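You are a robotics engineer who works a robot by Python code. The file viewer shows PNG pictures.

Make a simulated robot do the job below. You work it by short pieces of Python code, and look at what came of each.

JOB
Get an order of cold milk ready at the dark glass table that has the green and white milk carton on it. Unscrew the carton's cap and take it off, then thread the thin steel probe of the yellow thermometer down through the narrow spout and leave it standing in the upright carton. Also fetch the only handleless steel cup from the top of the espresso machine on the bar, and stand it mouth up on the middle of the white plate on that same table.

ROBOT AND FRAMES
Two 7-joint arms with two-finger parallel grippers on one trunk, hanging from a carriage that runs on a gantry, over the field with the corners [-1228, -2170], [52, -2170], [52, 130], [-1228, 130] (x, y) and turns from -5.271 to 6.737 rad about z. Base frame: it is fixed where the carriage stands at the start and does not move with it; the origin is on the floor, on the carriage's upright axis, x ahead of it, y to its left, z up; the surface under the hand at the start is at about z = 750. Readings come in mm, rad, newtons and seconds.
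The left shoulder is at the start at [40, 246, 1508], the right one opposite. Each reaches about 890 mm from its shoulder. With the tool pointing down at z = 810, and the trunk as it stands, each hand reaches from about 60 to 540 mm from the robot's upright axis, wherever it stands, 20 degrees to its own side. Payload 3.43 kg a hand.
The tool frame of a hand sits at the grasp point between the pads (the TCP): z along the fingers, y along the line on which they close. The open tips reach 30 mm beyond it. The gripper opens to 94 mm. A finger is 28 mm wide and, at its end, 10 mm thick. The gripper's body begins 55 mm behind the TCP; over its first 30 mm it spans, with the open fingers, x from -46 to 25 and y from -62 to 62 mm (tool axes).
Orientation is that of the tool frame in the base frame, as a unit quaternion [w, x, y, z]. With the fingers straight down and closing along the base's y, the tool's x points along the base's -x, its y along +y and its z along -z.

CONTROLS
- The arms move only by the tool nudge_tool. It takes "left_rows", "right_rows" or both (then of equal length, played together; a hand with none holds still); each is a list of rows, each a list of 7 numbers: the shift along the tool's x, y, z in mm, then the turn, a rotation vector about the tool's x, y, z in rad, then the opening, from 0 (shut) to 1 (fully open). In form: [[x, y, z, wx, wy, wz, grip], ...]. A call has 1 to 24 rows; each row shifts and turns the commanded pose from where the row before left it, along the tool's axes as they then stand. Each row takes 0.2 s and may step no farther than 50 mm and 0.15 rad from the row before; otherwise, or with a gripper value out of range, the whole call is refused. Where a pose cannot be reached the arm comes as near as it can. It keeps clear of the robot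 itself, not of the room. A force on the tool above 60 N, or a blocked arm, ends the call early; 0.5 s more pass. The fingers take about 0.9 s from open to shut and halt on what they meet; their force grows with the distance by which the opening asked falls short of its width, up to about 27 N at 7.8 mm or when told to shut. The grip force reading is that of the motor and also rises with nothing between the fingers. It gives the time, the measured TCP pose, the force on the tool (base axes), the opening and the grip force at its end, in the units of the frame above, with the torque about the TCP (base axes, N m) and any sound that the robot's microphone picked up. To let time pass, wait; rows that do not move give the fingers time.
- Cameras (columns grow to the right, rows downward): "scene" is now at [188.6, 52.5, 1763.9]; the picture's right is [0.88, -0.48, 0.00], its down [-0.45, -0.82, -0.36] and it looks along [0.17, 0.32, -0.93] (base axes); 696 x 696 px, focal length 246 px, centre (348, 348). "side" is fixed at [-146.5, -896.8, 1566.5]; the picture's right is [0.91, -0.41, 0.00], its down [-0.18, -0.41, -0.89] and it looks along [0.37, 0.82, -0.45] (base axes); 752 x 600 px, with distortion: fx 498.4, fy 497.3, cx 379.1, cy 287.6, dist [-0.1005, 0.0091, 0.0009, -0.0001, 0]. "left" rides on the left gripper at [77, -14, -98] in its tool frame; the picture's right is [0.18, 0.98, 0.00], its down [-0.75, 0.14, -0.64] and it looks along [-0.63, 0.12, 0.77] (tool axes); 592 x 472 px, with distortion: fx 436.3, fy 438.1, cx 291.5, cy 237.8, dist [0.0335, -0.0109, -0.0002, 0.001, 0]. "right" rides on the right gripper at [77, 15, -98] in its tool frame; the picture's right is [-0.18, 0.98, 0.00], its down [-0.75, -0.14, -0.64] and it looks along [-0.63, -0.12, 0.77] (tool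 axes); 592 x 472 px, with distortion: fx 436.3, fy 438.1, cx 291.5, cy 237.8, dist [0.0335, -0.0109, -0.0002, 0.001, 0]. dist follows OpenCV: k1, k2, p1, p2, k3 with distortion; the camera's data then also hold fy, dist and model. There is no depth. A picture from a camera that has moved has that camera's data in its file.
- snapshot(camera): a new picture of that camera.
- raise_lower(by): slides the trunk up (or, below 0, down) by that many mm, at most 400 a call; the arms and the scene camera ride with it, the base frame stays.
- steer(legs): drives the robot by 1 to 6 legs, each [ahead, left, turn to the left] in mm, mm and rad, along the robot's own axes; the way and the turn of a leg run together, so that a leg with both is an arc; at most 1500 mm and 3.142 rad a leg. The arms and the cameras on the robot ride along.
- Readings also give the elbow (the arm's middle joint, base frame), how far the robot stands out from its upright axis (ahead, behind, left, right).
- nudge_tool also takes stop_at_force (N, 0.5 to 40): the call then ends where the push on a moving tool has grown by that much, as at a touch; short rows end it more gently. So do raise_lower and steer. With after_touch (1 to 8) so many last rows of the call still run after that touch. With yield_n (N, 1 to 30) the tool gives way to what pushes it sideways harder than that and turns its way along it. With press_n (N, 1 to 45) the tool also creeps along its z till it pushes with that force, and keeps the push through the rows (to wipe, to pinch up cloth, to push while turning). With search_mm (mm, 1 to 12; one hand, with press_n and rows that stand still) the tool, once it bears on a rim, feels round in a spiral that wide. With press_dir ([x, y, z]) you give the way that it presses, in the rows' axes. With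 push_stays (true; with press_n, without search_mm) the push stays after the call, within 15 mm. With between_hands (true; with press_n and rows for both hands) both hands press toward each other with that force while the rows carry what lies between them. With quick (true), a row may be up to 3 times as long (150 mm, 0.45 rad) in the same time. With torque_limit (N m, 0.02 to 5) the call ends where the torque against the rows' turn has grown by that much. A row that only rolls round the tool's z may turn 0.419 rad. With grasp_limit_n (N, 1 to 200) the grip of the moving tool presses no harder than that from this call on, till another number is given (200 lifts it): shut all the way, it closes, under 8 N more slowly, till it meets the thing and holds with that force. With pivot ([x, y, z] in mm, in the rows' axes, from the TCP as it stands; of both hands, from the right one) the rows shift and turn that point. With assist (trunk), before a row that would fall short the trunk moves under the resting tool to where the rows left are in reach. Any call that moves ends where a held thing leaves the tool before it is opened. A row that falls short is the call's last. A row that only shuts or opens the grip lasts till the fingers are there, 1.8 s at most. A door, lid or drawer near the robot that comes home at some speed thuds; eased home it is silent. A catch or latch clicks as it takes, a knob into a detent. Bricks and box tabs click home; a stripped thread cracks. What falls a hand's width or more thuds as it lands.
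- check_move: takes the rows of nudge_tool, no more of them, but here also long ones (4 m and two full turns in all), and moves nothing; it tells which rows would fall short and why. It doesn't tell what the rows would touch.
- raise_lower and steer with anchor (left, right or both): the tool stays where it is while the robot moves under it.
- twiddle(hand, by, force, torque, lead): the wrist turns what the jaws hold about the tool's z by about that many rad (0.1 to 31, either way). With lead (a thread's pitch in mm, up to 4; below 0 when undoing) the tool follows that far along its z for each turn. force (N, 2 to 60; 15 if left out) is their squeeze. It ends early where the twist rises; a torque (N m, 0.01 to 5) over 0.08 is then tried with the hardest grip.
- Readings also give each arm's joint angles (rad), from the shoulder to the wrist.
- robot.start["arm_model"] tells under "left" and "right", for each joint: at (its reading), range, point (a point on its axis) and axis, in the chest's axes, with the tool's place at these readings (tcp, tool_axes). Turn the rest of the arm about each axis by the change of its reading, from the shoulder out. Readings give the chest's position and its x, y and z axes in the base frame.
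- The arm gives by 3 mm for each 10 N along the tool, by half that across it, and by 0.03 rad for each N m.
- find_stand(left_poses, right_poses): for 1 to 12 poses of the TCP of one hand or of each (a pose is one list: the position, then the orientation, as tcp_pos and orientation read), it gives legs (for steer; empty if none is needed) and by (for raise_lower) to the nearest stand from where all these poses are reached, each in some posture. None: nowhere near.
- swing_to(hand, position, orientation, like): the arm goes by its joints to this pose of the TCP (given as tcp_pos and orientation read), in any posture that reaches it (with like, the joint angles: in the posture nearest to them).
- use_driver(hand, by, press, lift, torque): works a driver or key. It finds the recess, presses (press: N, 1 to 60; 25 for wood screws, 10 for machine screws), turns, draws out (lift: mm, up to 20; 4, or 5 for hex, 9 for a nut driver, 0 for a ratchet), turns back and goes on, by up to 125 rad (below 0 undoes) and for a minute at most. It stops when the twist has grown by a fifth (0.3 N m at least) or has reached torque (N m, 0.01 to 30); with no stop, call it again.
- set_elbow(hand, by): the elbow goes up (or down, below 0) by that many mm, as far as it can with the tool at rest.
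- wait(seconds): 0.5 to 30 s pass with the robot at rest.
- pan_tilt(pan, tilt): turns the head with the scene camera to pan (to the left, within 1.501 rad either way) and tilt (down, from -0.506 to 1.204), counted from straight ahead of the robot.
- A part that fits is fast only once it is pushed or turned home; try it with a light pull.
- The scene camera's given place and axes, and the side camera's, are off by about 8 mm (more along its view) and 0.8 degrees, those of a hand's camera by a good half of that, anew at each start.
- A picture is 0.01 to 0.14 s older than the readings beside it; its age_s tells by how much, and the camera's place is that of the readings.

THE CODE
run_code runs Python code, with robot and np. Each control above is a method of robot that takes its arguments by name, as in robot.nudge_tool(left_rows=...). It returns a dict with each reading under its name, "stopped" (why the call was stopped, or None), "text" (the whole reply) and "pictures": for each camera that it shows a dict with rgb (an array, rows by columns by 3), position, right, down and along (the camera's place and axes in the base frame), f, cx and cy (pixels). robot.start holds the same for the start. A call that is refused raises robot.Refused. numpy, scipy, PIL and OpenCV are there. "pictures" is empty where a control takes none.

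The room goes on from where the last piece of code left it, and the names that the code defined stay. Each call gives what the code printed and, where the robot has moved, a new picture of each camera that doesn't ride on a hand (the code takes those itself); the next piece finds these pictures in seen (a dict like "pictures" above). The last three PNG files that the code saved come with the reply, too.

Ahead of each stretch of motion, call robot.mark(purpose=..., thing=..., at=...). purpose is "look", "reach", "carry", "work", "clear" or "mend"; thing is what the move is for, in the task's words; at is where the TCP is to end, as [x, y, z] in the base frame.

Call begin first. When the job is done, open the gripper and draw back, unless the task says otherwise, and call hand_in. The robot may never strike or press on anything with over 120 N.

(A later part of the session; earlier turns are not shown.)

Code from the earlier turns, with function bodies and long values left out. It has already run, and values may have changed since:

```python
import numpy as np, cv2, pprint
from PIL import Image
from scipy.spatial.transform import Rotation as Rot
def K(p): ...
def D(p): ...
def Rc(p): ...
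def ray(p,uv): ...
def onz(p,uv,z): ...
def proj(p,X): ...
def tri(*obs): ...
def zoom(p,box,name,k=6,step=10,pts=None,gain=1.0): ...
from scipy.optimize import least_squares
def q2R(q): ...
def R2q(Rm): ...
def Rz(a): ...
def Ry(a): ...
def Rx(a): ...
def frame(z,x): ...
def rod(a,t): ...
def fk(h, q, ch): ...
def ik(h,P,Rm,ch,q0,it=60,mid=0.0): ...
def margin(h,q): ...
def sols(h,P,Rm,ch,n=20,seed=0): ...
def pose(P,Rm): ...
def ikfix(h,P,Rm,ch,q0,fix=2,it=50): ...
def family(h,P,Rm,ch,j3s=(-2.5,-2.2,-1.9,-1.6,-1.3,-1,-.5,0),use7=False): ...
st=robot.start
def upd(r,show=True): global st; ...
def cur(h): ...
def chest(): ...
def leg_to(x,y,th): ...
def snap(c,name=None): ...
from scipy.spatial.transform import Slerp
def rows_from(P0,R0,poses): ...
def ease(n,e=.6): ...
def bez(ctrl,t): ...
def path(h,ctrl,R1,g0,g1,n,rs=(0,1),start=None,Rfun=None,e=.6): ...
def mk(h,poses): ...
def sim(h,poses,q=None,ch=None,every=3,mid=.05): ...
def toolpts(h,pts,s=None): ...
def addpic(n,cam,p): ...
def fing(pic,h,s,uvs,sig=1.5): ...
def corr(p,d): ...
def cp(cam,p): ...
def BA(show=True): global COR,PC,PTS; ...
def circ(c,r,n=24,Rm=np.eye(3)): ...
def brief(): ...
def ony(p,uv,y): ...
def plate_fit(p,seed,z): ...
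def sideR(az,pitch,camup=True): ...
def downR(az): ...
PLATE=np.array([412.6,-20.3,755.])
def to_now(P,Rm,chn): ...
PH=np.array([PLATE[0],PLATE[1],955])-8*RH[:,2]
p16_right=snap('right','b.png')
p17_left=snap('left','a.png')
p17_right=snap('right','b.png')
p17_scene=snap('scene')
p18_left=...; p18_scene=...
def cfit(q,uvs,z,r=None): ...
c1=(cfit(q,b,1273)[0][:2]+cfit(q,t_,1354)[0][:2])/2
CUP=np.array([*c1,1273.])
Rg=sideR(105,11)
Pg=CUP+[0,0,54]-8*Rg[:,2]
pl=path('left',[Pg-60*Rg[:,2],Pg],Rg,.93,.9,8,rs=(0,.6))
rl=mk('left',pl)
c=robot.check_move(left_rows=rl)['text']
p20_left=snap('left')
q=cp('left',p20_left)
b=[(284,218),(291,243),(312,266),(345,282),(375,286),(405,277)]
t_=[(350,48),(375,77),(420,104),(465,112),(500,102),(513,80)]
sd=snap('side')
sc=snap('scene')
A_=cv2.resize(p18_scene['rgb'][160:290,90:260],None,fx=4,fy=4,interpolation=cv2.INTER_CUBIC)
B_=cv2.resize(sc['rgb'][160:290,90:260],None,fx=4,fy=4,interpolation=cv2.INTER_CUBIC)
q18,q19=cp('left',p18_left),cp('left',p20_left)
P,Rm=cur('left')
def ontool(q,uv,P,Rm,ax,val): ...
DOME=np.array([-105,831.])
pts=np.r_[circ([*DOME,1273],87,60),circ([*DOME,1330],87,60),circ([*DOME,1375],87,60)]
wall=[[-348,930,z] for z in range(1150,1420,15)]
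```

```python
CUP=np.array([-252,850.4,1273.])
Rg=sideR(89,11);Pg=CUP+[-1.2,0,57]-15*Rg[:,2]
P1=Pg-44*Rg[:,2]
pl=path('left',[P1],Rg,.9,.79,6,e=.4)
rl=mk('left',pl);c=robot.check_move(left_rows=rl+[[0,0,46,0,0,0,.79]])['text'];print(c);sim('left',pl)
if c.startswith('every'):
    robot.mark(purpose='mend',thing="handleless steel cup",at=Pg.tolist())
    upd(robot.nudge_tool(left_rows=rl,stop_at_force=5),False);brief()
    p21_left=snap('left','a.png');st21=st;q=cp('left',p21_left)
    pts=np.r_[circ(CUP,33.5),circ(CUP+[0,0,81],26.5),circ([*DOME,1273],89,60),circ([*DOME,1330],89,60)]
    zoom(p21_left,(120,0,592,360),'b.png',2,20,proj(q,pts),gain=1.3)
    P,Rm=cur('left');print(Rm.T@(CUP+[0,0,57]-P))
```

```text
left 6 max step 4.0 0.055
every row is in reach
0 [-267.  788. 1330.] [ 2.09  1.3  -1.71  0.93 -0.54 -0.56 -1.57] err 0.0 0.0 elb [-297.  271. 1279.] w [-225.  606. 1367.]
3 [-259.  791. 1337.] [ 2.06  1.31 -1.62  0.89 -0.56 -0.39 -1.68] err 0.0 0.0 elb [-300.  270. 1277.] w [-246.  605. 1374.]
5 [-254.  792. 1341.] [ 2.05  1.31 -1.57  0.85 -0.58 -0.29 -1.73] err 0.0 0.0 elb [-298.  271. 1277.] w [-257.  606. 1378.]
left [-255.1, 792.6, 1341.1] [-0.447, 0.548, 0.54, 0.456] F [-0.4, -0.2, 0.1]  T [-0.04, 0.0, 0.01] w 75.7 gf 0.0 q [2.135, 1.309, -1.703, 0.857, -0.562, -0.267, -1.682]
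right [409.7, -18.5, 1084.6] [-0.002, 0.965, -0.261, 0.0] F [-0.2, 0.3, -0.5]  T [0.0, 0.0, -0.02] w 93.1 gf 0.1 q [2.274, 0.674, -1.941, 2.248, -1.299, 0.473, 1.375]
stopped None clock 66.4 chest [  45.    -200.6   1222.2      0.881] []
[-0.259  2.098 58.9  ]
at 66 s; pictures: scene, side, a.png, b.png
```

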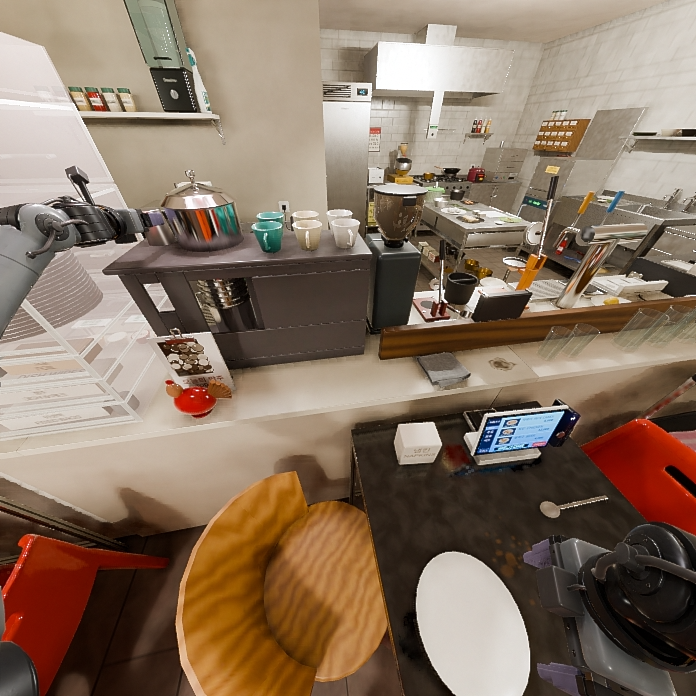

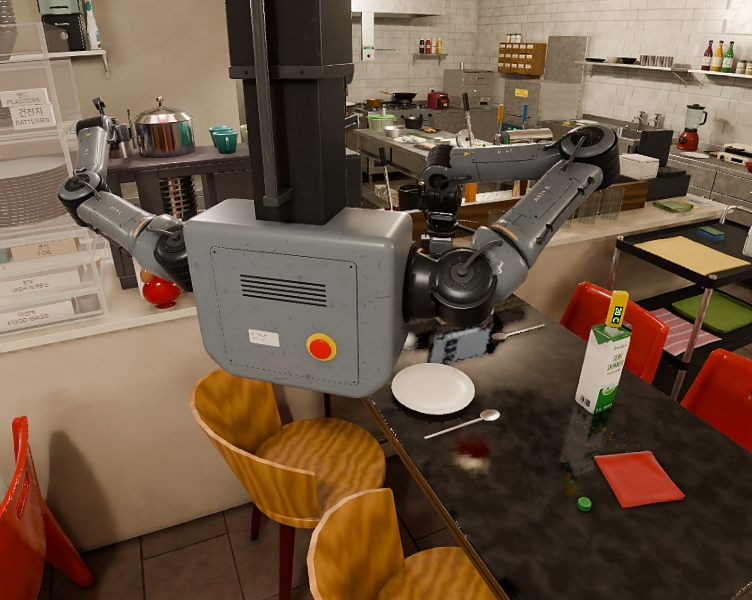

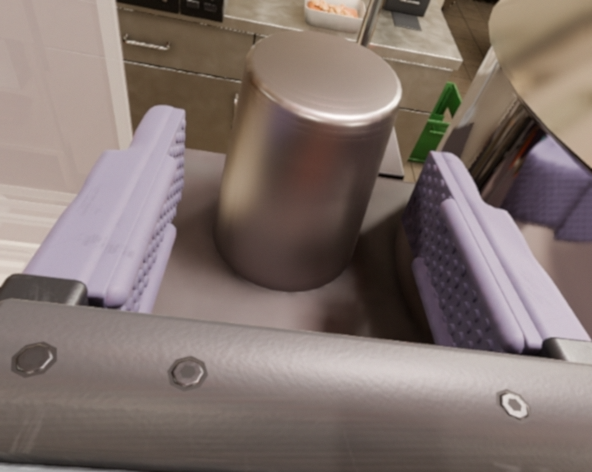

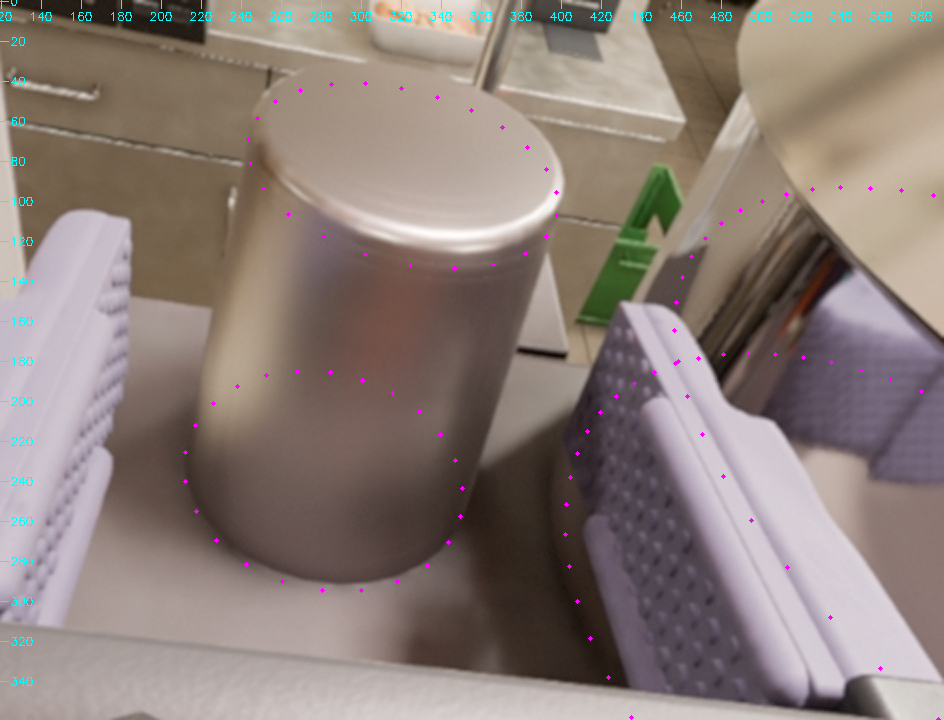

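```python
q21=cp('left',p21_left)
o=[(q21,uv) for uv in [(488,25),(495,55),(520,105),(555,143),(592,172)]]+[(q18,uv) for uv in [(461,10),(480,41),(520,73),(560,97),(592,112)]]
s=least_squares(lambda v:[np.linalg.norm(onz(p,uv,v[2])[:2]-v[:2])-v[3] for p,uv in o]+[(v[3]-89)/3],[-105,831,1370,89]);print(s.x,s.fun.round(1));LID=s.x
b=[(214,232),(226,263),(255,284),(290,290),(325,283),(345,266)];t_=[(247,66),(262,98),(300,122),(345,130),(385,118),(402,92),(350,39),(290,31)]
cb,ct=cfit(q21,b,1273),cfit(q21,t_,1354);print(cb,ct)
CUP=np.array([*((cb[0][:2]+ct[0][:2])/2),1273])
for az in (89,87):
    Rg=sideR(az,11);Pg=CUP+[-1.8,0,56]-16*Rg[:,2]
    for n,pt in [('tip',[0,46,16]),('thick',[0,50,5]),('thick',[0,50,-15]),('block',[0,58,-45]),('body',[25,62,-55]),('body',[0,62,-55])]:
        X=Pg+Rg@pt;print(az,n,X.round(),round(np.linalg.norm(X[:2]-LID[:2])-LID[3],1))
    q_,e,a,pp=ik('left',Pg,Rg,chest(),st['left_joint angles']);print(q_.round(2),e,pp[3:6].round())
    print(robot.check_move(left_rows=mk('left',path('left',[Pg],Rg,.79,.76,10)))['text'])
```

```text
[-103.628  841.392 1370.744   95.582] [ 2.  -0.3  0.1 -0.7 -2.7 -2.1  2.1  2.   0.9 -0.7  2.2]
(array([-251.7,  852.6,   33.4]), array([-0.3,  0.3,  0.3, -0.5, -0.1,  0.2])) (array([-250.9,  856.2,   28.9]), array([-1.9,  0.1,  1.6,  1.2, -1.2, -1.3,  1.6, -0. ]))
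89 tip [-207.  854. 1329.] 8.6
89 thick [-203.  843. 1331.] 4.1
89 thick [-204.  823. 1335.] 6.1
89 block [-196.  794. 1341.] 8.6
89 body [-192.  788. 1367.] 7.7
89 body [-192.  784. 1343.] 10.3
[ 2.01  0.97 -1.76  0.22 -0.48  0.06 -1.71] 0.02682380824024879 [[-195.  307. 1310.]
 [-253.  576. 1384.]
 [-257.  652. 1368.]]
left 10 max step 6.1 0.001
every row is in reach
87 tip [-207.  852. 1329.] 8.5
87 thick [-204.  841. 1331.] 4.5
87 thick [-205.  821. 1335.] 7.5
87 block [-198.  792. 1341.] 11.4
87 body [-195.  786. 1367.] 10.7
87 body [-195.  782. 1343.] 13.5
[ 2.03  0.94 -1.99  0.18 -0.43  0.21 -1.52] 0.020874875005426664 [[-188.  309. 1309.]
 [-252.  576. 1382.]
 [-264.  652. 1368.]]
left 10 max step 6.1 0.005
every row is in reach
at 66 s; pictures: scene, side
```

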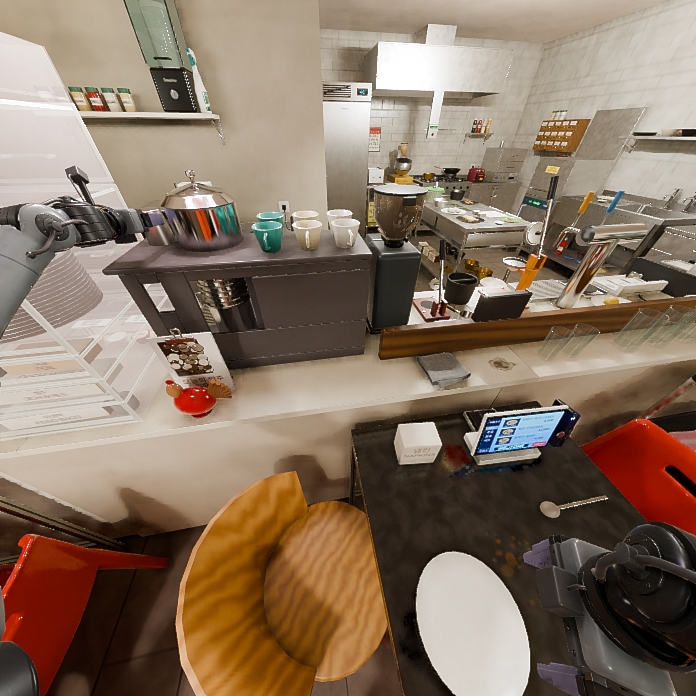

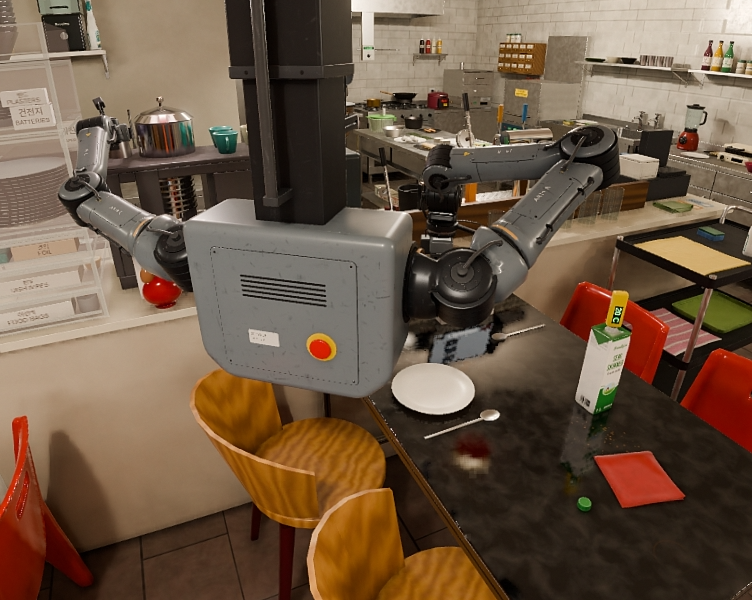

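```python
CUP=np.array([-251.5,853.3,1273.])
Rg=sideR(89,11);Pg=CUP+[-1.5,0,56]-15*Rg[:,2]
P,Rm=cur('left');sl=Slerp([0,1],Rot.from_matrix([Rm,Rg]))
ts=np.cumsum([3,4,4.5,4.5,4.5,4,4,3.5,3,3,2.5,2,1.5,1.5,1]);ts/=ts[-1]
pl=[(P+(Pg-P)*t,sl(t).as_matrix(),.76) for t in ts]
rl=mk('left',pl);c=robot.check_move(left_rows=rl)['text'];print(c)
if c.startswith('every'):
    upd(robot.nudge_tool(left_rows=rl,stop_at_force=4),False);brief()
    p22_left=snap('left','a.png');st22=st;q=cp('left',p22_left)
    pts=np.r_[circ(CUP,33.5),circ(CUP+[0,0,82],26.5)]
    zoom(p22_left,(120,0,592,360),'b.png',2,20,proj(q,pts),gain=1.3)
    P,Rm=cur('left');print(Rm.T@(CUP+[0,0,57]-P))
```

```text
left 15 max step 4.5 0.001
every row is in reach
left [-254.2, 838.2, 1332.0] [-0.448, 0.552, 0.539, 0.452] F [0.1, -0.3, 0.1]  T [-0.03, 0.01, -0.01] w 71.7 gf 0.1 q [2.019, 1.009, -1.728, 0.29, -0.49, 0.014, -1.73]
right [409.9, -18.5, 1084.6] [-0.002, 0.965, -0.261, 0.0] F [0.8, 0.5, 0.8]  T [-0.01, -0.03, 0.03] w 93.1 gf 0.0 q [2.274, 0.674, -1.941, 2.248, -1.299, 0.473, 1.375]
stopped None clock 69.6 chest [  45.2   -200.6   1222.2      0.881] []
[ 0.934  2.446 15.246]
at 70 s; pictures: scene, side, a.png, b.png
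```

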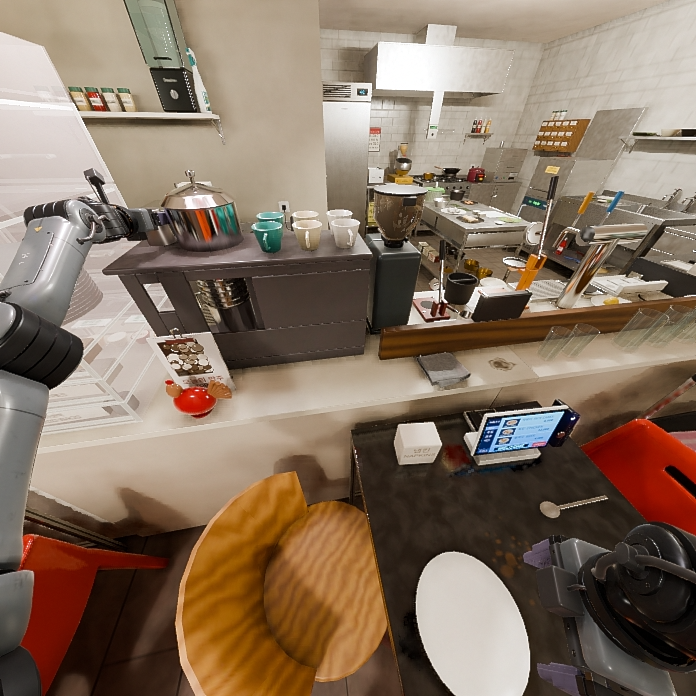

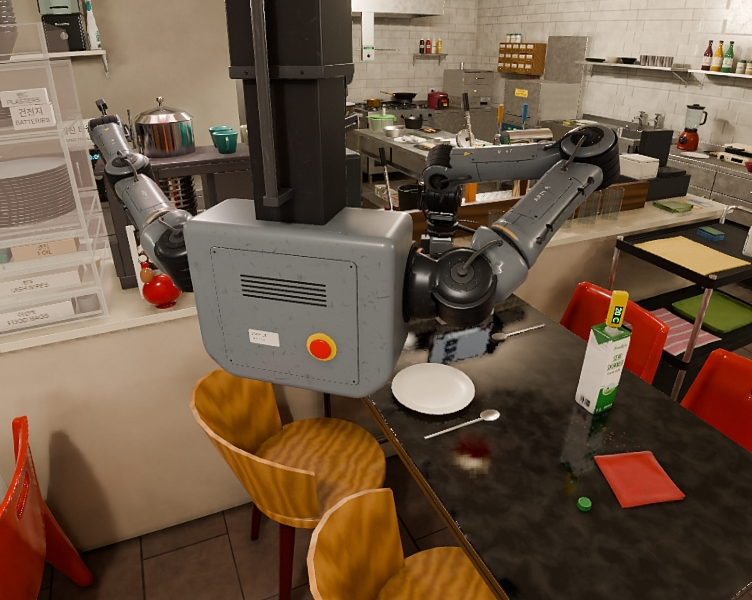

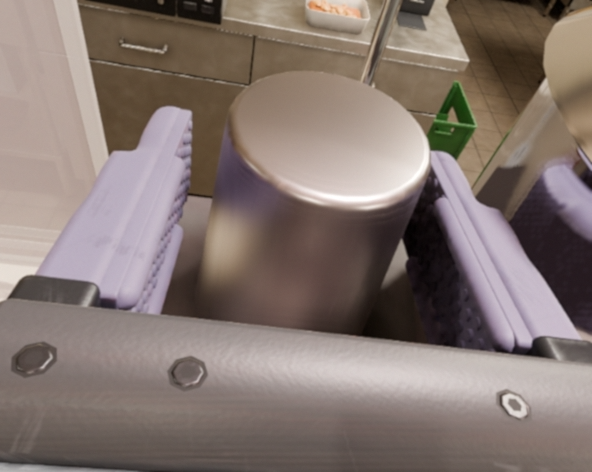

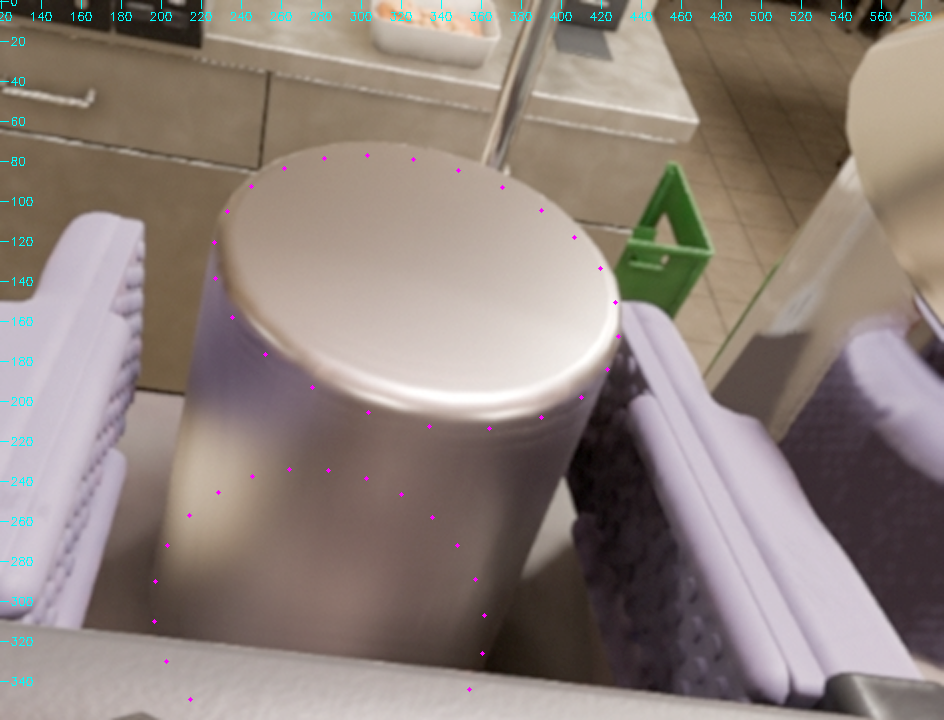

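```python
upd(robot.nudge_tool(left_rows=[[0,0,0,0,0,0,0]],grasp_limit_n=22),False);brief()
p23_left=snap('left','a.png');st23=st
P,Rm=cur('left')
if 50<st['left_grip_width']<66:
    P2=np.array([-228,690,1372.]);R2=sideR(92,11)
    pl=path('left',[P+[0,-8,28],[-256,760,1370],P2],R2,0,0,14,e=.9)
    rl=mk('left',pl);c=robot.check_move(left_rows=rl)['text'];print(c)
    qq=np.array(st['left_joint angles'])
    for Pp,Rp,g in pl:
        qq,e,a,pts=ik('left',Pp,Rp,chest(),qq,14,.05);X=Pp+Rp@[25,62,-55];Y=Pp+Rp@[0,45,5];print(Pp.round(),qq.round(2),round(e,1),pts[4].round(),round(np.linalg.norm(X[:2]-LID[:2])-LID[3],1),round(np.linalg.norm(Y[:2]-LID[:2])-LID[3],1))
    if c.startswith('every'):
        robot.mark(purpose='carry',thing="handleless steel cup",at=PH.tolist())
        upd(robot.nudge_tool(left_rows=rl),False);brief()
        p24_left=snap('left','b.png');st24=st
```

```text
left [-253.3, 838.3, 1332.2] [-0.445, 0.551, 0.542, 0.452] F [0.3, -0.6, 0.4] [-0.21, -0.06, -0.14] T [0.03, 0.04, 0.03] w 61.5 gf 21.0 q [2.028, 0.993, -1.808, 0.272, -0.476, 0.051, -1.662]
right [409.6, -18.5, 1084.7] [-0.002, 0.965, -0.26, 0.001] F [0.0, -0.4, 0.0] [0.03, -0.03, 0.17] T [-0.03, 0.0, 0.0] w 93.1 gf 0.0 q [2.274, 0.674, -1.941, 2.248, -1.299, 0.471, 1.375]
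stopped None clock 71.0 chest [  46.1   -200.3   1223.9      0.881] []
left 14 max step 19.0 0.005
every row is in reach
[-253.  838. 1334.] [ 2.03  1.   -1.8   0.28 -0.48  0.04 -1.67] 0.0 [-254.  575. 1386.] 7.8 9.0
[-253.  836. 1337.] [ 2.04  1.01 -1.78  0.31 -0.49  0.01 -1.68] 0.0 [-256.  573. 1390.] 8.6 9.1
[-253.  832. 1342.] [ 2.06  1.05 -1.76  0.38 -0.51 -0.04 -1.7 ] 0.0 [-259.  569. 1394.] 10.4 9.2
[-253.  826. 1347.] [ 2.09  1.1  -1.73  0.49 -0.53 -0.11 -1.71] 0.0 [-263.  563. 1398.] 13.8 9.7
[-253.  816. 1353.] [ 2.11  1.16 -1.7   0.6  -0.55 -0.18 -1.72] 0.0 [-267.  554. 1402.] 19.3 10.9
[-252.  803. 1358.] [ 2.13  1.23 -1.67  0.73 -0.58 -0.26 -1.71] 0.0 [-271.  542. 1406.] 27.2 13.4
[-251.  787. 1362.] [ 2.14  1.29 -1.64  0.86 -0.61 -0.33 -1.71] 0.0 [-274.  528. 1409.] 37.6 17.9
[-249.  770. 1365.] [ 2.15  1.35 -1.6   0.98 -0.65 -0.4  -1.69] 0.0 [-276.  512. 1412.] 50.1 24.7
[-246.  751. 1368.] [ 2.15  1.4  -1.57  1.09 -0.69 -0.47 -1.66] 0.0 [-276.  495. 1415.] 63.8 33.3
[-242.  733. 1370.] [ 2.14  1.44 -1.53  1.19 -0.73 -0.52 -1.63] 0.0 [-275.  479. 1417.] 77.6 42.9
[-237.  717. 1371.] [ 2.13  1.48 -1.5   1.28 -0.77 -0.57 -1.6 ] 0.0 [-272.  464. 1419.] 90.3 52.5
[-233.  703. 1372.] [ 2.12  1.5  -1.47  1.34 -0.81 -0.6  -1.56] 0.0 [-269.  453. 1420.] 100.9 60.9
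[-230.  694. 1372.] [ 2.11  1.52 -1.45  1.38 -0.83 -0.63 -1.54] 0.0 [-267.  444. 1422.] 108.4 66.9
[-228.  690. 1372.] [ 2.09  1.52 -1.43  1.4  -0.84 -0.64 -1.53] 0.0 [-266.  441. 1422.] 111.9 69.7
left [-227.8, 690.6, 1371.1] [-0.456, 0.539, 0.553, 0.443] F [-0.4, 0.5, 0.3]  T [-0.02, -0.01, 0.0] w 61.5 gf 21.4 q [1.995, 1.524, -1.316, 1.4, -0.846, -0.63, -1.541]
right [409.8, -18.7, 1084.6] [-0.002, 0.965, -0.26, 0.001] F [0.3, -0.1, 0.3]  T [-0.01, 0.01, -0.02] w 93.1 gf 0.1 q [2.276, 0.674, -1.941, 2.246, -1.3, 0.475, 1.374]
stopped None clock 74.1 chest [  44.7   -200.6   1221.5      0.881] []
at 74 s; pictures: scene, side, a.png, b.png
```

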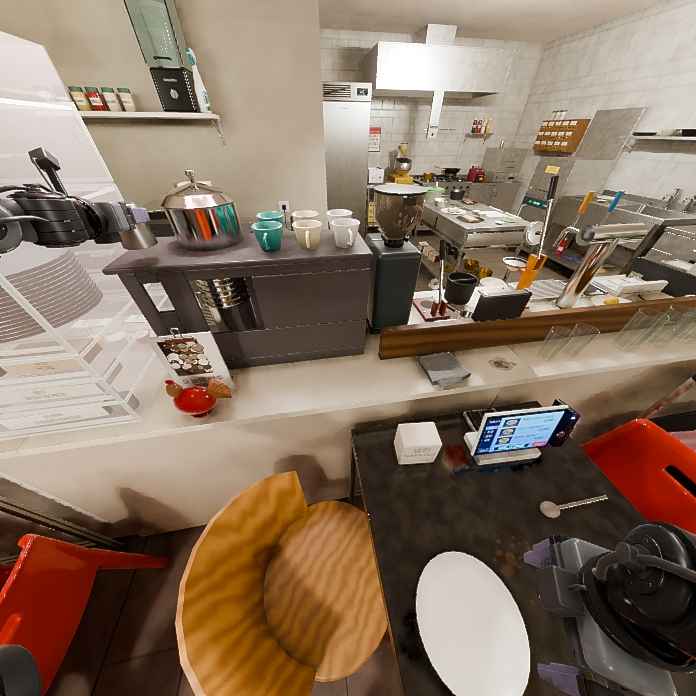

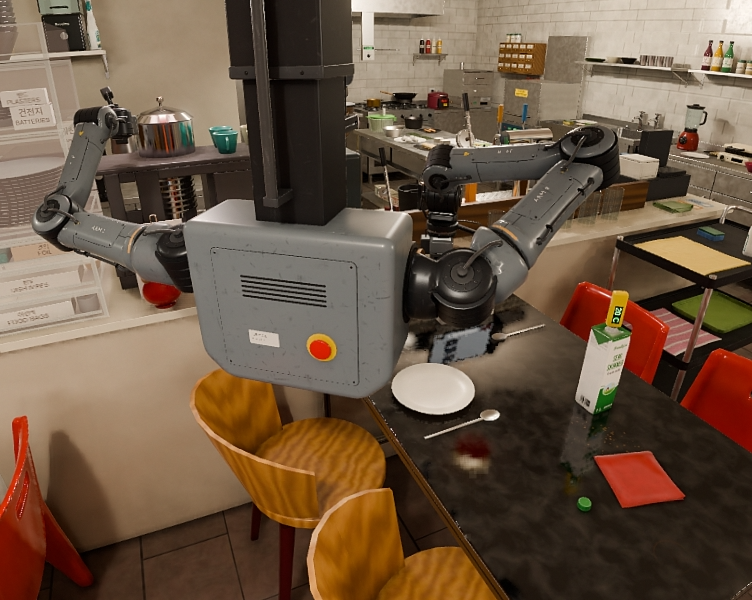

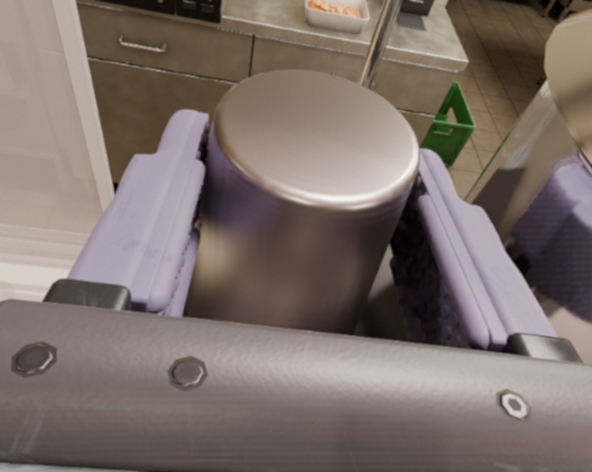

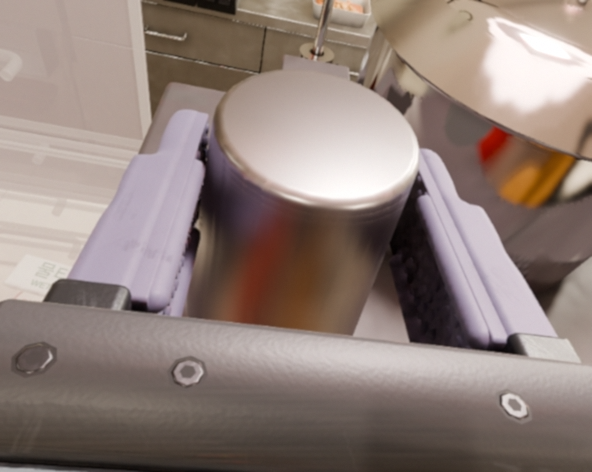

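```python
P23,R23=np.array(st23['left_tcp_pos']),q2R(st23['left_orientation'])
MOUTH=R23.T@(np.array([-253,854.3,1273])-P23);AXL=R23.T@np.array([0,0,-1.]);MOUTH[1]=0;print(MOUTH,AXL)
RH=sideR(-30,-11.2,False);print(RH@AXL)
PH=np.array([PLATE[0],PLATE[1],1005])-RH@MOUTH;print(PH)
P,Rm=cur('left')
Pm=np.array([-70,490,1365.]);roll1=.55
Rmid0=sideR(55,8);Rmid=Rmid0@Rz(-roll1)
sa=Slerp([0,1],Rot.from_matrix([Rm,Rmid0]))
pa=path('left',[[-195,585,1385],Pm],Rmid,0,0,8,Rfun=lambda u:sa(u).as_matrix()@Rz(-roll1*u**1.6),e=.5)
sb=Slerp([0,1],Rot.from_matrix([Rmid0,RH@Rz(np.pi)]))
ctrlb=[[200,400,1290],[260,110,950],PH];Rfb=lambda u:sb(u).as_matrix()@Rz(-roll1-(np.pi-roll1)*u)
pb=path('left',ctrlb,RH,0,0,24,start=(Pm,Rmid),Rfun=Rfb,e=.35)
ra=mk('left',pa);rb=rows_from(Pm,Rmid,pb);a_=np.array(rb);print(np.linalg.norm(a_[:,:3],axis=1).max(),np.linalg.norm(a_[:,3:6],axis=1).max())
sim('left',pa+pb,every=2)
for Pp,Rp,g in (pa+pb)[1::2]: print(Pp.round(),'mouth',(Pp+Rp@MOUTH).round(),'cam',(Pp+Rp@[100,-14,-105]).round())
print(robot.check_move(left_rows=rows_from(P,Rm,(pa+pb)[1::2]))['text'])
```

```text
[-54.94    0.     27.245] [-0.981  0.     0.195]
[ 0.001 -0.     1.   ]
[398.696 -12.273 945.814]
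left 8 max step 40.6 0.127
44.91131622006199 0.14851006839235403
0 [-222.  673. 1373.] [ 1.99  1.56 -1.29  1.47 -0.89 -0.6  -1.51] err 0.0 0.0 elb [-363.  223. 1243.] w [-227.  486. 1409.]
2 [-194.  619. 1377.] [ 2.    1.66 -1.24  1.67 -0.97 -0.47 -1.35] err 0.0 0.0 elb [-386.  199. 1230.] w [-230.  435. 1410.]
4 [-145.  557. 1375.] [ 2.01  1.75 -1.21  1.88 -1.01 -0.32 -1.08] err 0.0 0.0 elb [-401.  178. 1219.] w [-217.  383. 1405.]
6 [ -90.  506. 1368.] [ 2.01  1.78 -1.21  2.05 -0.98 -0.23 -0.8 ] err 0.0 0.0 elb [-407.  169. 1214.] w [-190.  346. 1395.]
8 [ -47.  482. 1358.] [ 1.98  1.78 -1.23  2.13 -0.91 -0.21 -0.6 ] err 0.0 0.0 elb [-407.  170. 1215.] w [-162.  332. 1383.]
10 [   2.  459. 1337.] [ 1.93  1.77 -1.29  2.22 -0.77 -0.23 -0.4 ] err 0.0 0.0 elb [-405.  173. 1217.] w [-127.  321. 1358.]
12 [  54.  426. 1305.] [ 1.87  1.76 -1.38  2.32 -0.59 -0.28 -0.21] err 0.0 0.0 elb [-402.  176. 1218.] w [ -91.  305. 1321.]
14 [ 104.  385. 1263.] [ 1.78  1.73 -1.5   2.42 -0.34 -0.33 -0.08] err 0.0 0.0 elb [-397.  184. 1219.] w [ -56.  282. 1274.]
16 [ 151.  335. 1212.] [ 1.64  1.66 -1.65  2.48 -0.02 -0.38 -0.04] err 0.0 0.0 elb [-381.  205. 1219.] w [ -22.  255. 1217.]
18 [ 194.  280. 1157.] [ 1.44  1.49 -1.78  2.5   0.32 -0.37 -0.09] err 0.0 0.0 elb [-343.  243. 1208.] w [  12.  225. 1155.]
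20 [ 233.  222. 1101.] [ 1.22  1.28 -1.83  2.45  0.55 -0.3  -0.09] err 0.0 0.0 elb [-289.  278. 1171.] w [  45.  194. 1093.]
22 [ 268.  165. 1050.] [ 1.05  1.07 -1.83  2.35  0.63 -0.18  0.  ] err 0.0 0.0 elb [-237.  290. 1121.] w [  79.  163. 1035.]
24 [ 301.  112. 1007.] [ 0.92  0.89 -1.8   2.22  0.62 -0.07  0.17] err 0.0 0.0 elb [-192.  285. 1074.] w [114. 136. 986.]
26 [332.  65. 976.] [ 0.84  0.74 -1.76  2.08  0.55  0.04  0.36] err 0.0 0.0 elb [-153.  271. 1038.] w [150. 114. 948.]
28 [361.  27. 956.] [ 0.8   0.62 -1.71  1.95  0.46  0.14  0.56] err 0.0 0.0 elb [-120.  256. 1013.] w [186.  97. 924.]
30 [387.  -1. 947.] [ 0.77  0.51 -1.66  1.84  0.37  0.23  0.73] err 0.0 0.0 elb [-90. 241. 997.] w [221.  85. 912.]
31 [399. -12. 946.] [ 0.77  0.47 -1.64  1.79  0.33  0.27  0.8 ] err 0.0 0.0 elb [-77. 235. 992.] w [237.  81. 909.]
[-211.  648. 1375.] mouth [-207.  665. 1316.] cam [-238.  565. 1492.]
[-172.  588. 1377.] mouth [-157.  602. 1319.] cam [-228.  513. 1488.]
[-117.  529. 1372.] mouth [ -90.  537. 1317.] cam [-204.  472. 1474.]
[ -70.  490. 1365.] mouth [ -35.  490. 1315.] cam [-176.  451. 1457.]
[ -23.  471. 1348.] mouth [  19.  465. 1304.] cam [-143.  447. 1427.]
[  28.  444. 1322.] mouth [  76.  428. 1286.] cam [-105.  439. 1381.]
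[  79.  407. 1285.] mouth [ 130.  382. 1261.] cam [ -61.  424. 1320.]
[ 128.  361. 1238.] mouth [ 177.  326. 1228.] cam [ -13.  399. 1246.]
[ 173.  308. 1185.] mouth [ 218.  267. 1189.] cam [  39.  363. 1163.]
[ 214.  251. 1129.] mouth [ 251.  206. 1148.] cam [  93.  316. 1079.]
[ 251.  193. 1075.] mouth [ 279.  149. 1107.] cam [ 145.  260. 1001.]
[ 285.  137. 1027.] mouth [ 305.   99. 1070.] cam [192. 201. 934.]
[317.  87. 990.] mouth [ 332.   57. 1041.] cam [234. 142. 883.]
[346.  45. 964.] mouth [ 359.   23. 1020.] cam [268.  90. 850.]
[374.  12. 950.] mouth [ 386.   -2. 1009.] cam [297.  48. 832.]
[399. -12. 946.] mouth [ 413.  -20. 1005.] cam [319.  17. 827.]
every row is in reach
at 74 s; pictures: scene, side
```

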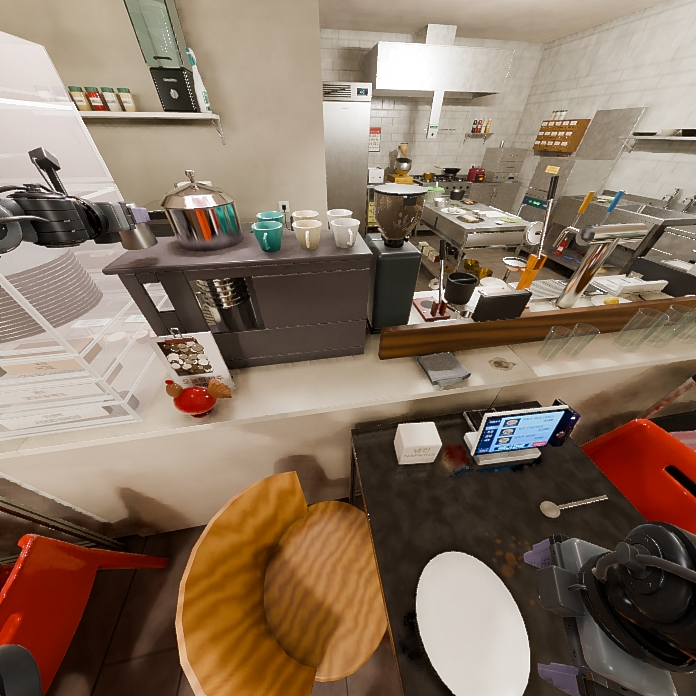

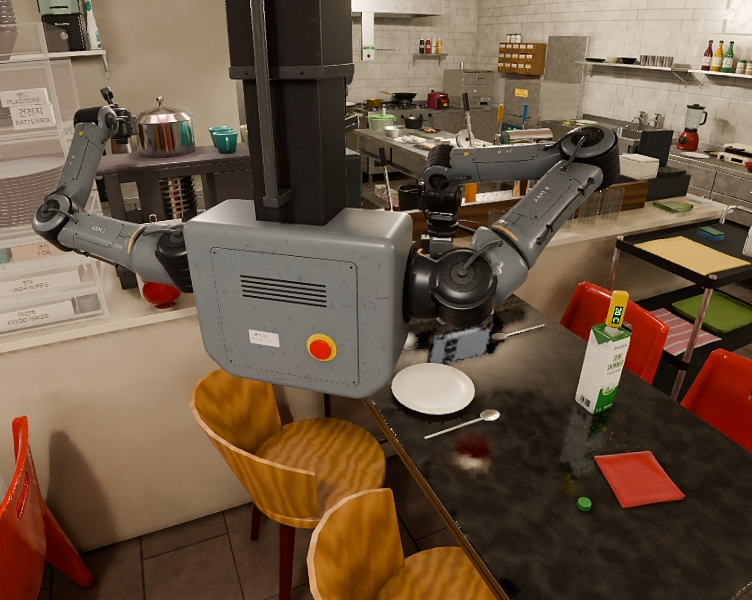

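```python
print('chair',tri((PC['S'],(267,366)),(PC['C1'],(305,331)),(cp('scene',p17_scene),(296,471))))
ctrlb=[[235,425,1290],[285,115,935],PH]
pb=path('left',ctrlb,RH,0,0,24,start=(Pm,Rmid),Rfun=Rfb,e=.33)
rb=rows_from(Pm,Rmid,pb);a_=np.array(rb);print(np.linalg.norm(a_[:,:3],axis=1).max(),np.linalg.norm(a_[:,3:6],axis=1).max())
c=robot.check_move(left_rows=rows_from(P,Rm,(pa+pb)[1::2]))['text'];print(c)
if c.startswith('every') and np.linalg.norm(a_[:,:3],axis=1).max()<50:
    upd(robot.nudge_tool(left_rows=ra),False);brief()
    if not st['stopped'] and st['left_grip_width']>55:
        upd(robot.nudge_tool(left_rows=rb),False);brief()
    p25_left=snap('left','a.png');p25_right=snap('right','b.png');st25=st
    print(toolpts('left',[MOUTH]),cur('left')[1]@AXL)
```

```text
chair (array([ 59.149, 372.872, 683.619]), [3.2, 4.4, 1.3])
45.30276593509371 0.14725404337979026
every row is in reach
left [-68.9, 490.9, 1363.2] [-0.138, 0.548, 0.517, 0.643] F [-0.2, -0.5, -0.5]  T [0.02, 0.01, -0.01] w 61.5 gf 21.5 q [2.073, 1.78, -1.272, 2.103, -0.97, -0.232, -0.705]
right [409.7, -18.7, 1084.5] [-0.002, 0.965, -0.26, 0.001] F [0.0, -0.2, 0.1]  T [0.01, 0.03, -0.02] w 93.1 gf 0.1 q [2.276, 0.674, -1.941, 2.246, -1.3, 0.473, 1.375]
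stopped None clock 76.2 chest [  44.7   -200.6   1222.       0.881] []
left [399.9, -7.7, 943.5] [0.746, 0.163, 0.615, -0.198] F [0.2, -0.2, -0.4]  T [0.04, 0.0, -0.05] w 61.5 gf 20.7 q [0.993, 0.412, -1.958, 1.759, 0.628, 0.209, 0.962]
right [409.7, -18.7, 1084.5] [-0.002, 0.965, -0.26, 0.001] F [-0.2, -0.1, 0.5]  T [-0.02, -0.01, 0.03] w 93.1 gf 0.0 q [2.276, 0.674, -1.941, 2.248, -1.299, 0.473, 1.375]
stopped None clock 81.5 chest [  45.7   -199.5   1223.9      0.881] []
[[ 414.032  -15.742 1002.63 ]] [ 0.004 -0.001  1.   ]
at 81 s; pictures: scene, side, a.png, b.png
```

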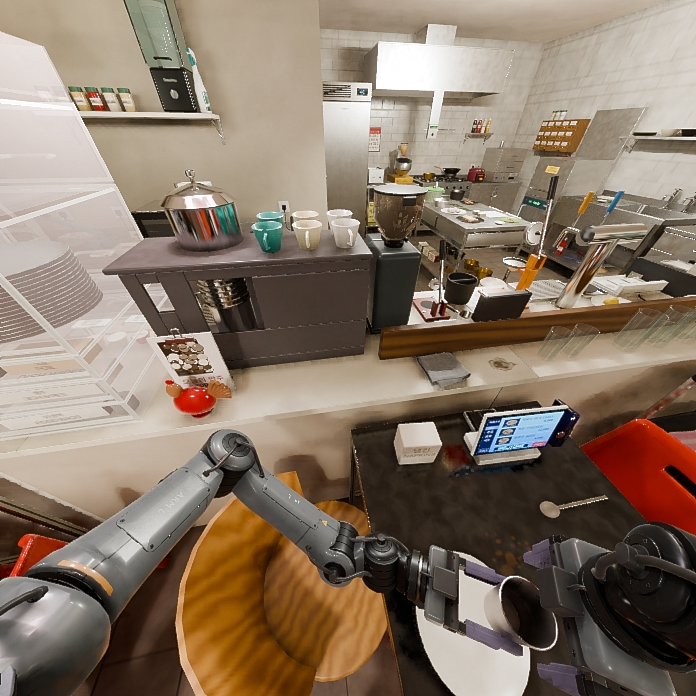

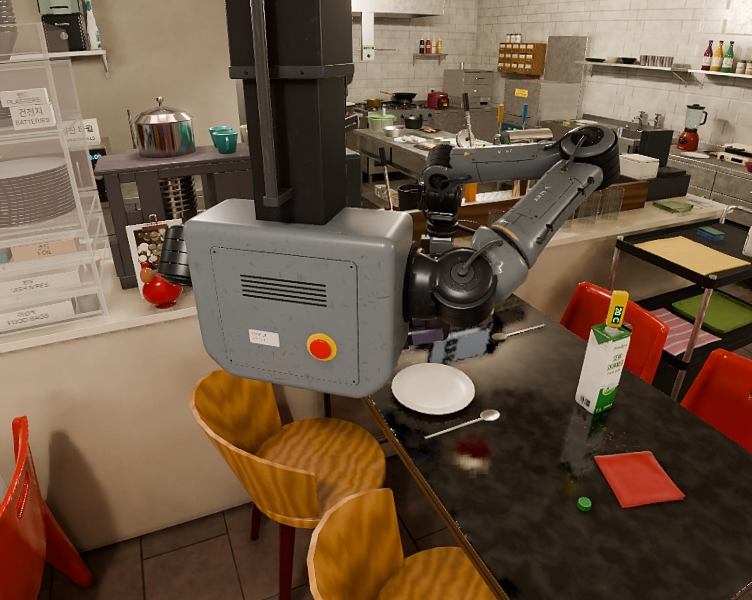

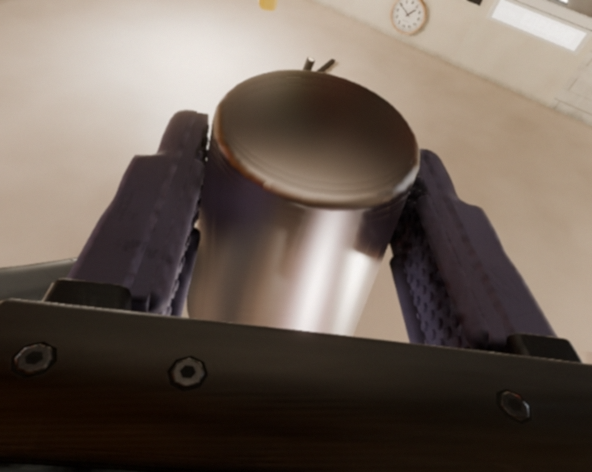

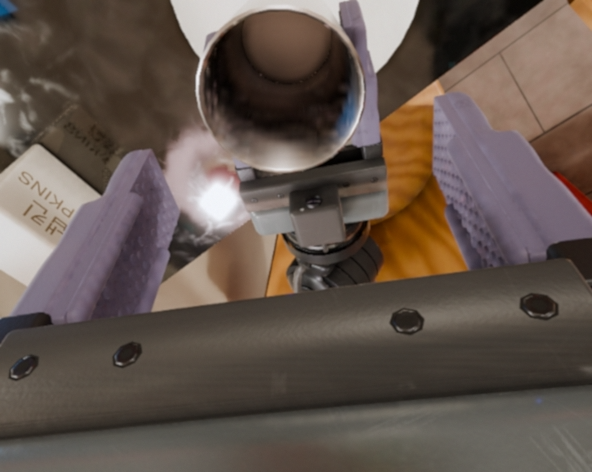

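```python
q=cp('right',p25_right);M=toolpts('left',[MOUTH])[0]
rim=[(195.5,88),(215,143),(280,172),(340,150),(365.5,92),(345,33),(283,6),(222,29)]
for z in (999,1002.6,1006): print(z,cfit(q,rim,z))
zoom(p25_right,(160,0,440,220),'a.png',4,20,proj(q,np.r_[circ(M,34.5),circ([PLATE[0],PLATE[1],768],107,72)]))
print('plate',cfit(cp('right',p17_right),[(172,5),(190,47),(235,89),(295,106),(360,88),(400,48),(419,5)],768))
print('plate',cfit(cp('right',p16_right),[(172,180),(200,155),(250,144),(305,161),(338,200),(335,245),(300,279),(255,287),(205,273),(177,245)],768))
```

```text
999 (array([411.5, -11.5,  37.5]), array([ 0.1,  0.7, -0.5, -0.1, -0.1,  0.6, -0.2, -0.5]))
1002.6 (array([412.5, -12.5,  36.8]), array([ 0. ,  0.7, -0.5, -0.1, -0.1,  0.6, -0.2, -0.5]))
1006 (array([413.5, -13.6,  36.1]), array([ 0. ,  0.7, -0.5, -0.1, -0.1,  0.6, -0.2, -0.5]))
plate (array([411.9, -18.5, 108.6]), array([-0.4,  1.1, -0.6, -0.9,  0.9,  0.8, -0.9]))
plate (array([410.2, -22.1, 108. ]), array([ 1. ,  0.8,  0.6, -0.4, -0.6, -1.5,  1.5,  1.2,  0.5, -3.1]))
at 81 s; pictures: a.png
```

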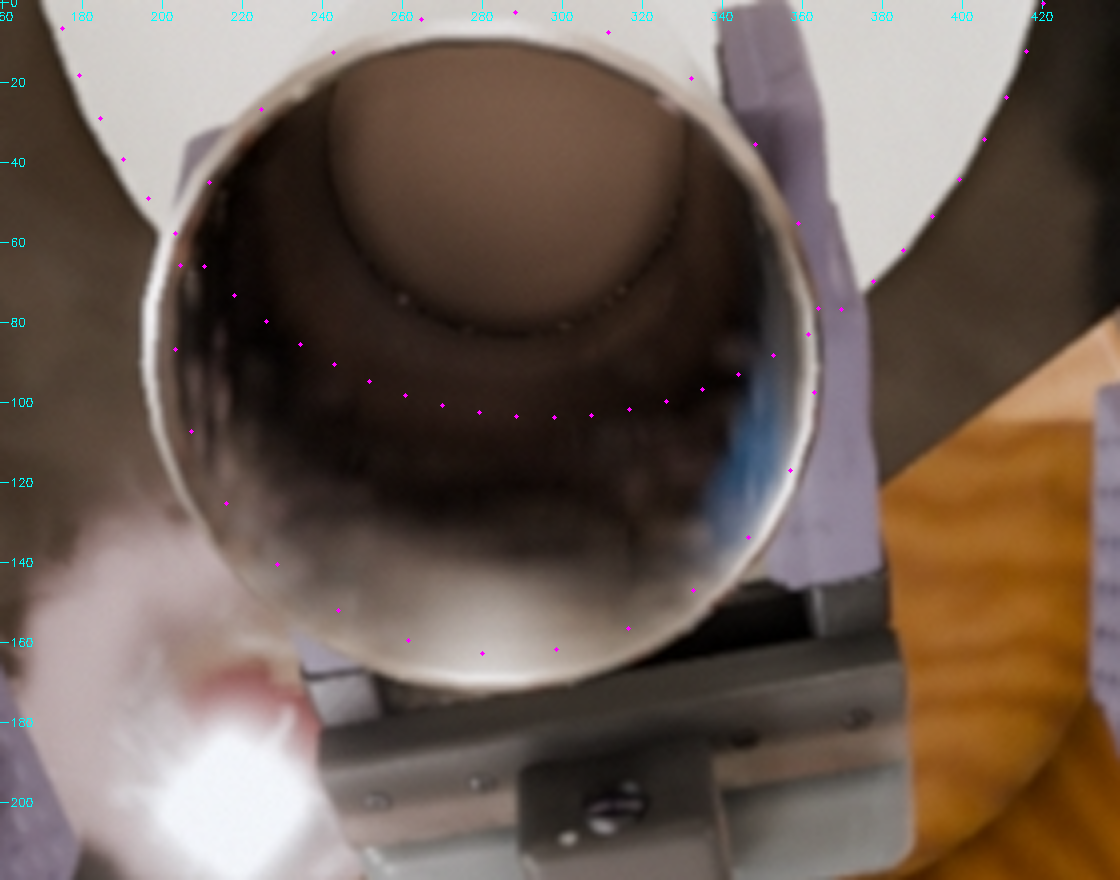

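```python
PR=np.array([413.5,-14,1011.]);RR=downR(-30)
pr=path('right',[PR+[0,0,45],PR+[0,0,25],PR],RR,1,1,8)
rr=mk('right',pr);c=robot.check_move(right_rows=rr)['text'];print(c)
if c.startswith('every'):
    robot.mark(purpose='reach',thing="handleless steel cup (hand-over, to set it down from above)",at=PR.tolist())
    upd(robot.nudge_tool(right_rows=rr),False);brief()
    p26_right=snap('right');p26_left=snap('left','b.png');st26=st;P,Rm=cur('right')
    zoom(p26_right,(100,60,500,360),'a.png',3,20,proj(cp('right',p26_right),circ([P[0],P[1],1005],35.5)))
```

```text
right 8 max step 11.5 0.001
every row is in reach
left [399.8, -7.3, 943.6] [0.747, 0.163, 0.614, -0.197] F [-0.2, -0.5, -1.0]  T [-0.01, 0.04, 0.01] w 61.5 gf 21.6 q [0.995, 0.414, -1.96, 1.763, 0.628, 0.208, 0.96]
right [413.2, -15.4, 1011.7] [-0.001, 0.965, -0.261, 0.0] F [0.4, -0.2, -0.4]  T [-0.02, 0.0, 0.0] w 93.1 gf 0.1 q [2.168, 0.634, -2.077, 2.248, -1.173, 0.284, 1.389]
stopped None clock 83.3 chest [  45.7   -199.5   1223.5      0.881] []
at 83 s; pictures: scene, side, b.png, a.png
```

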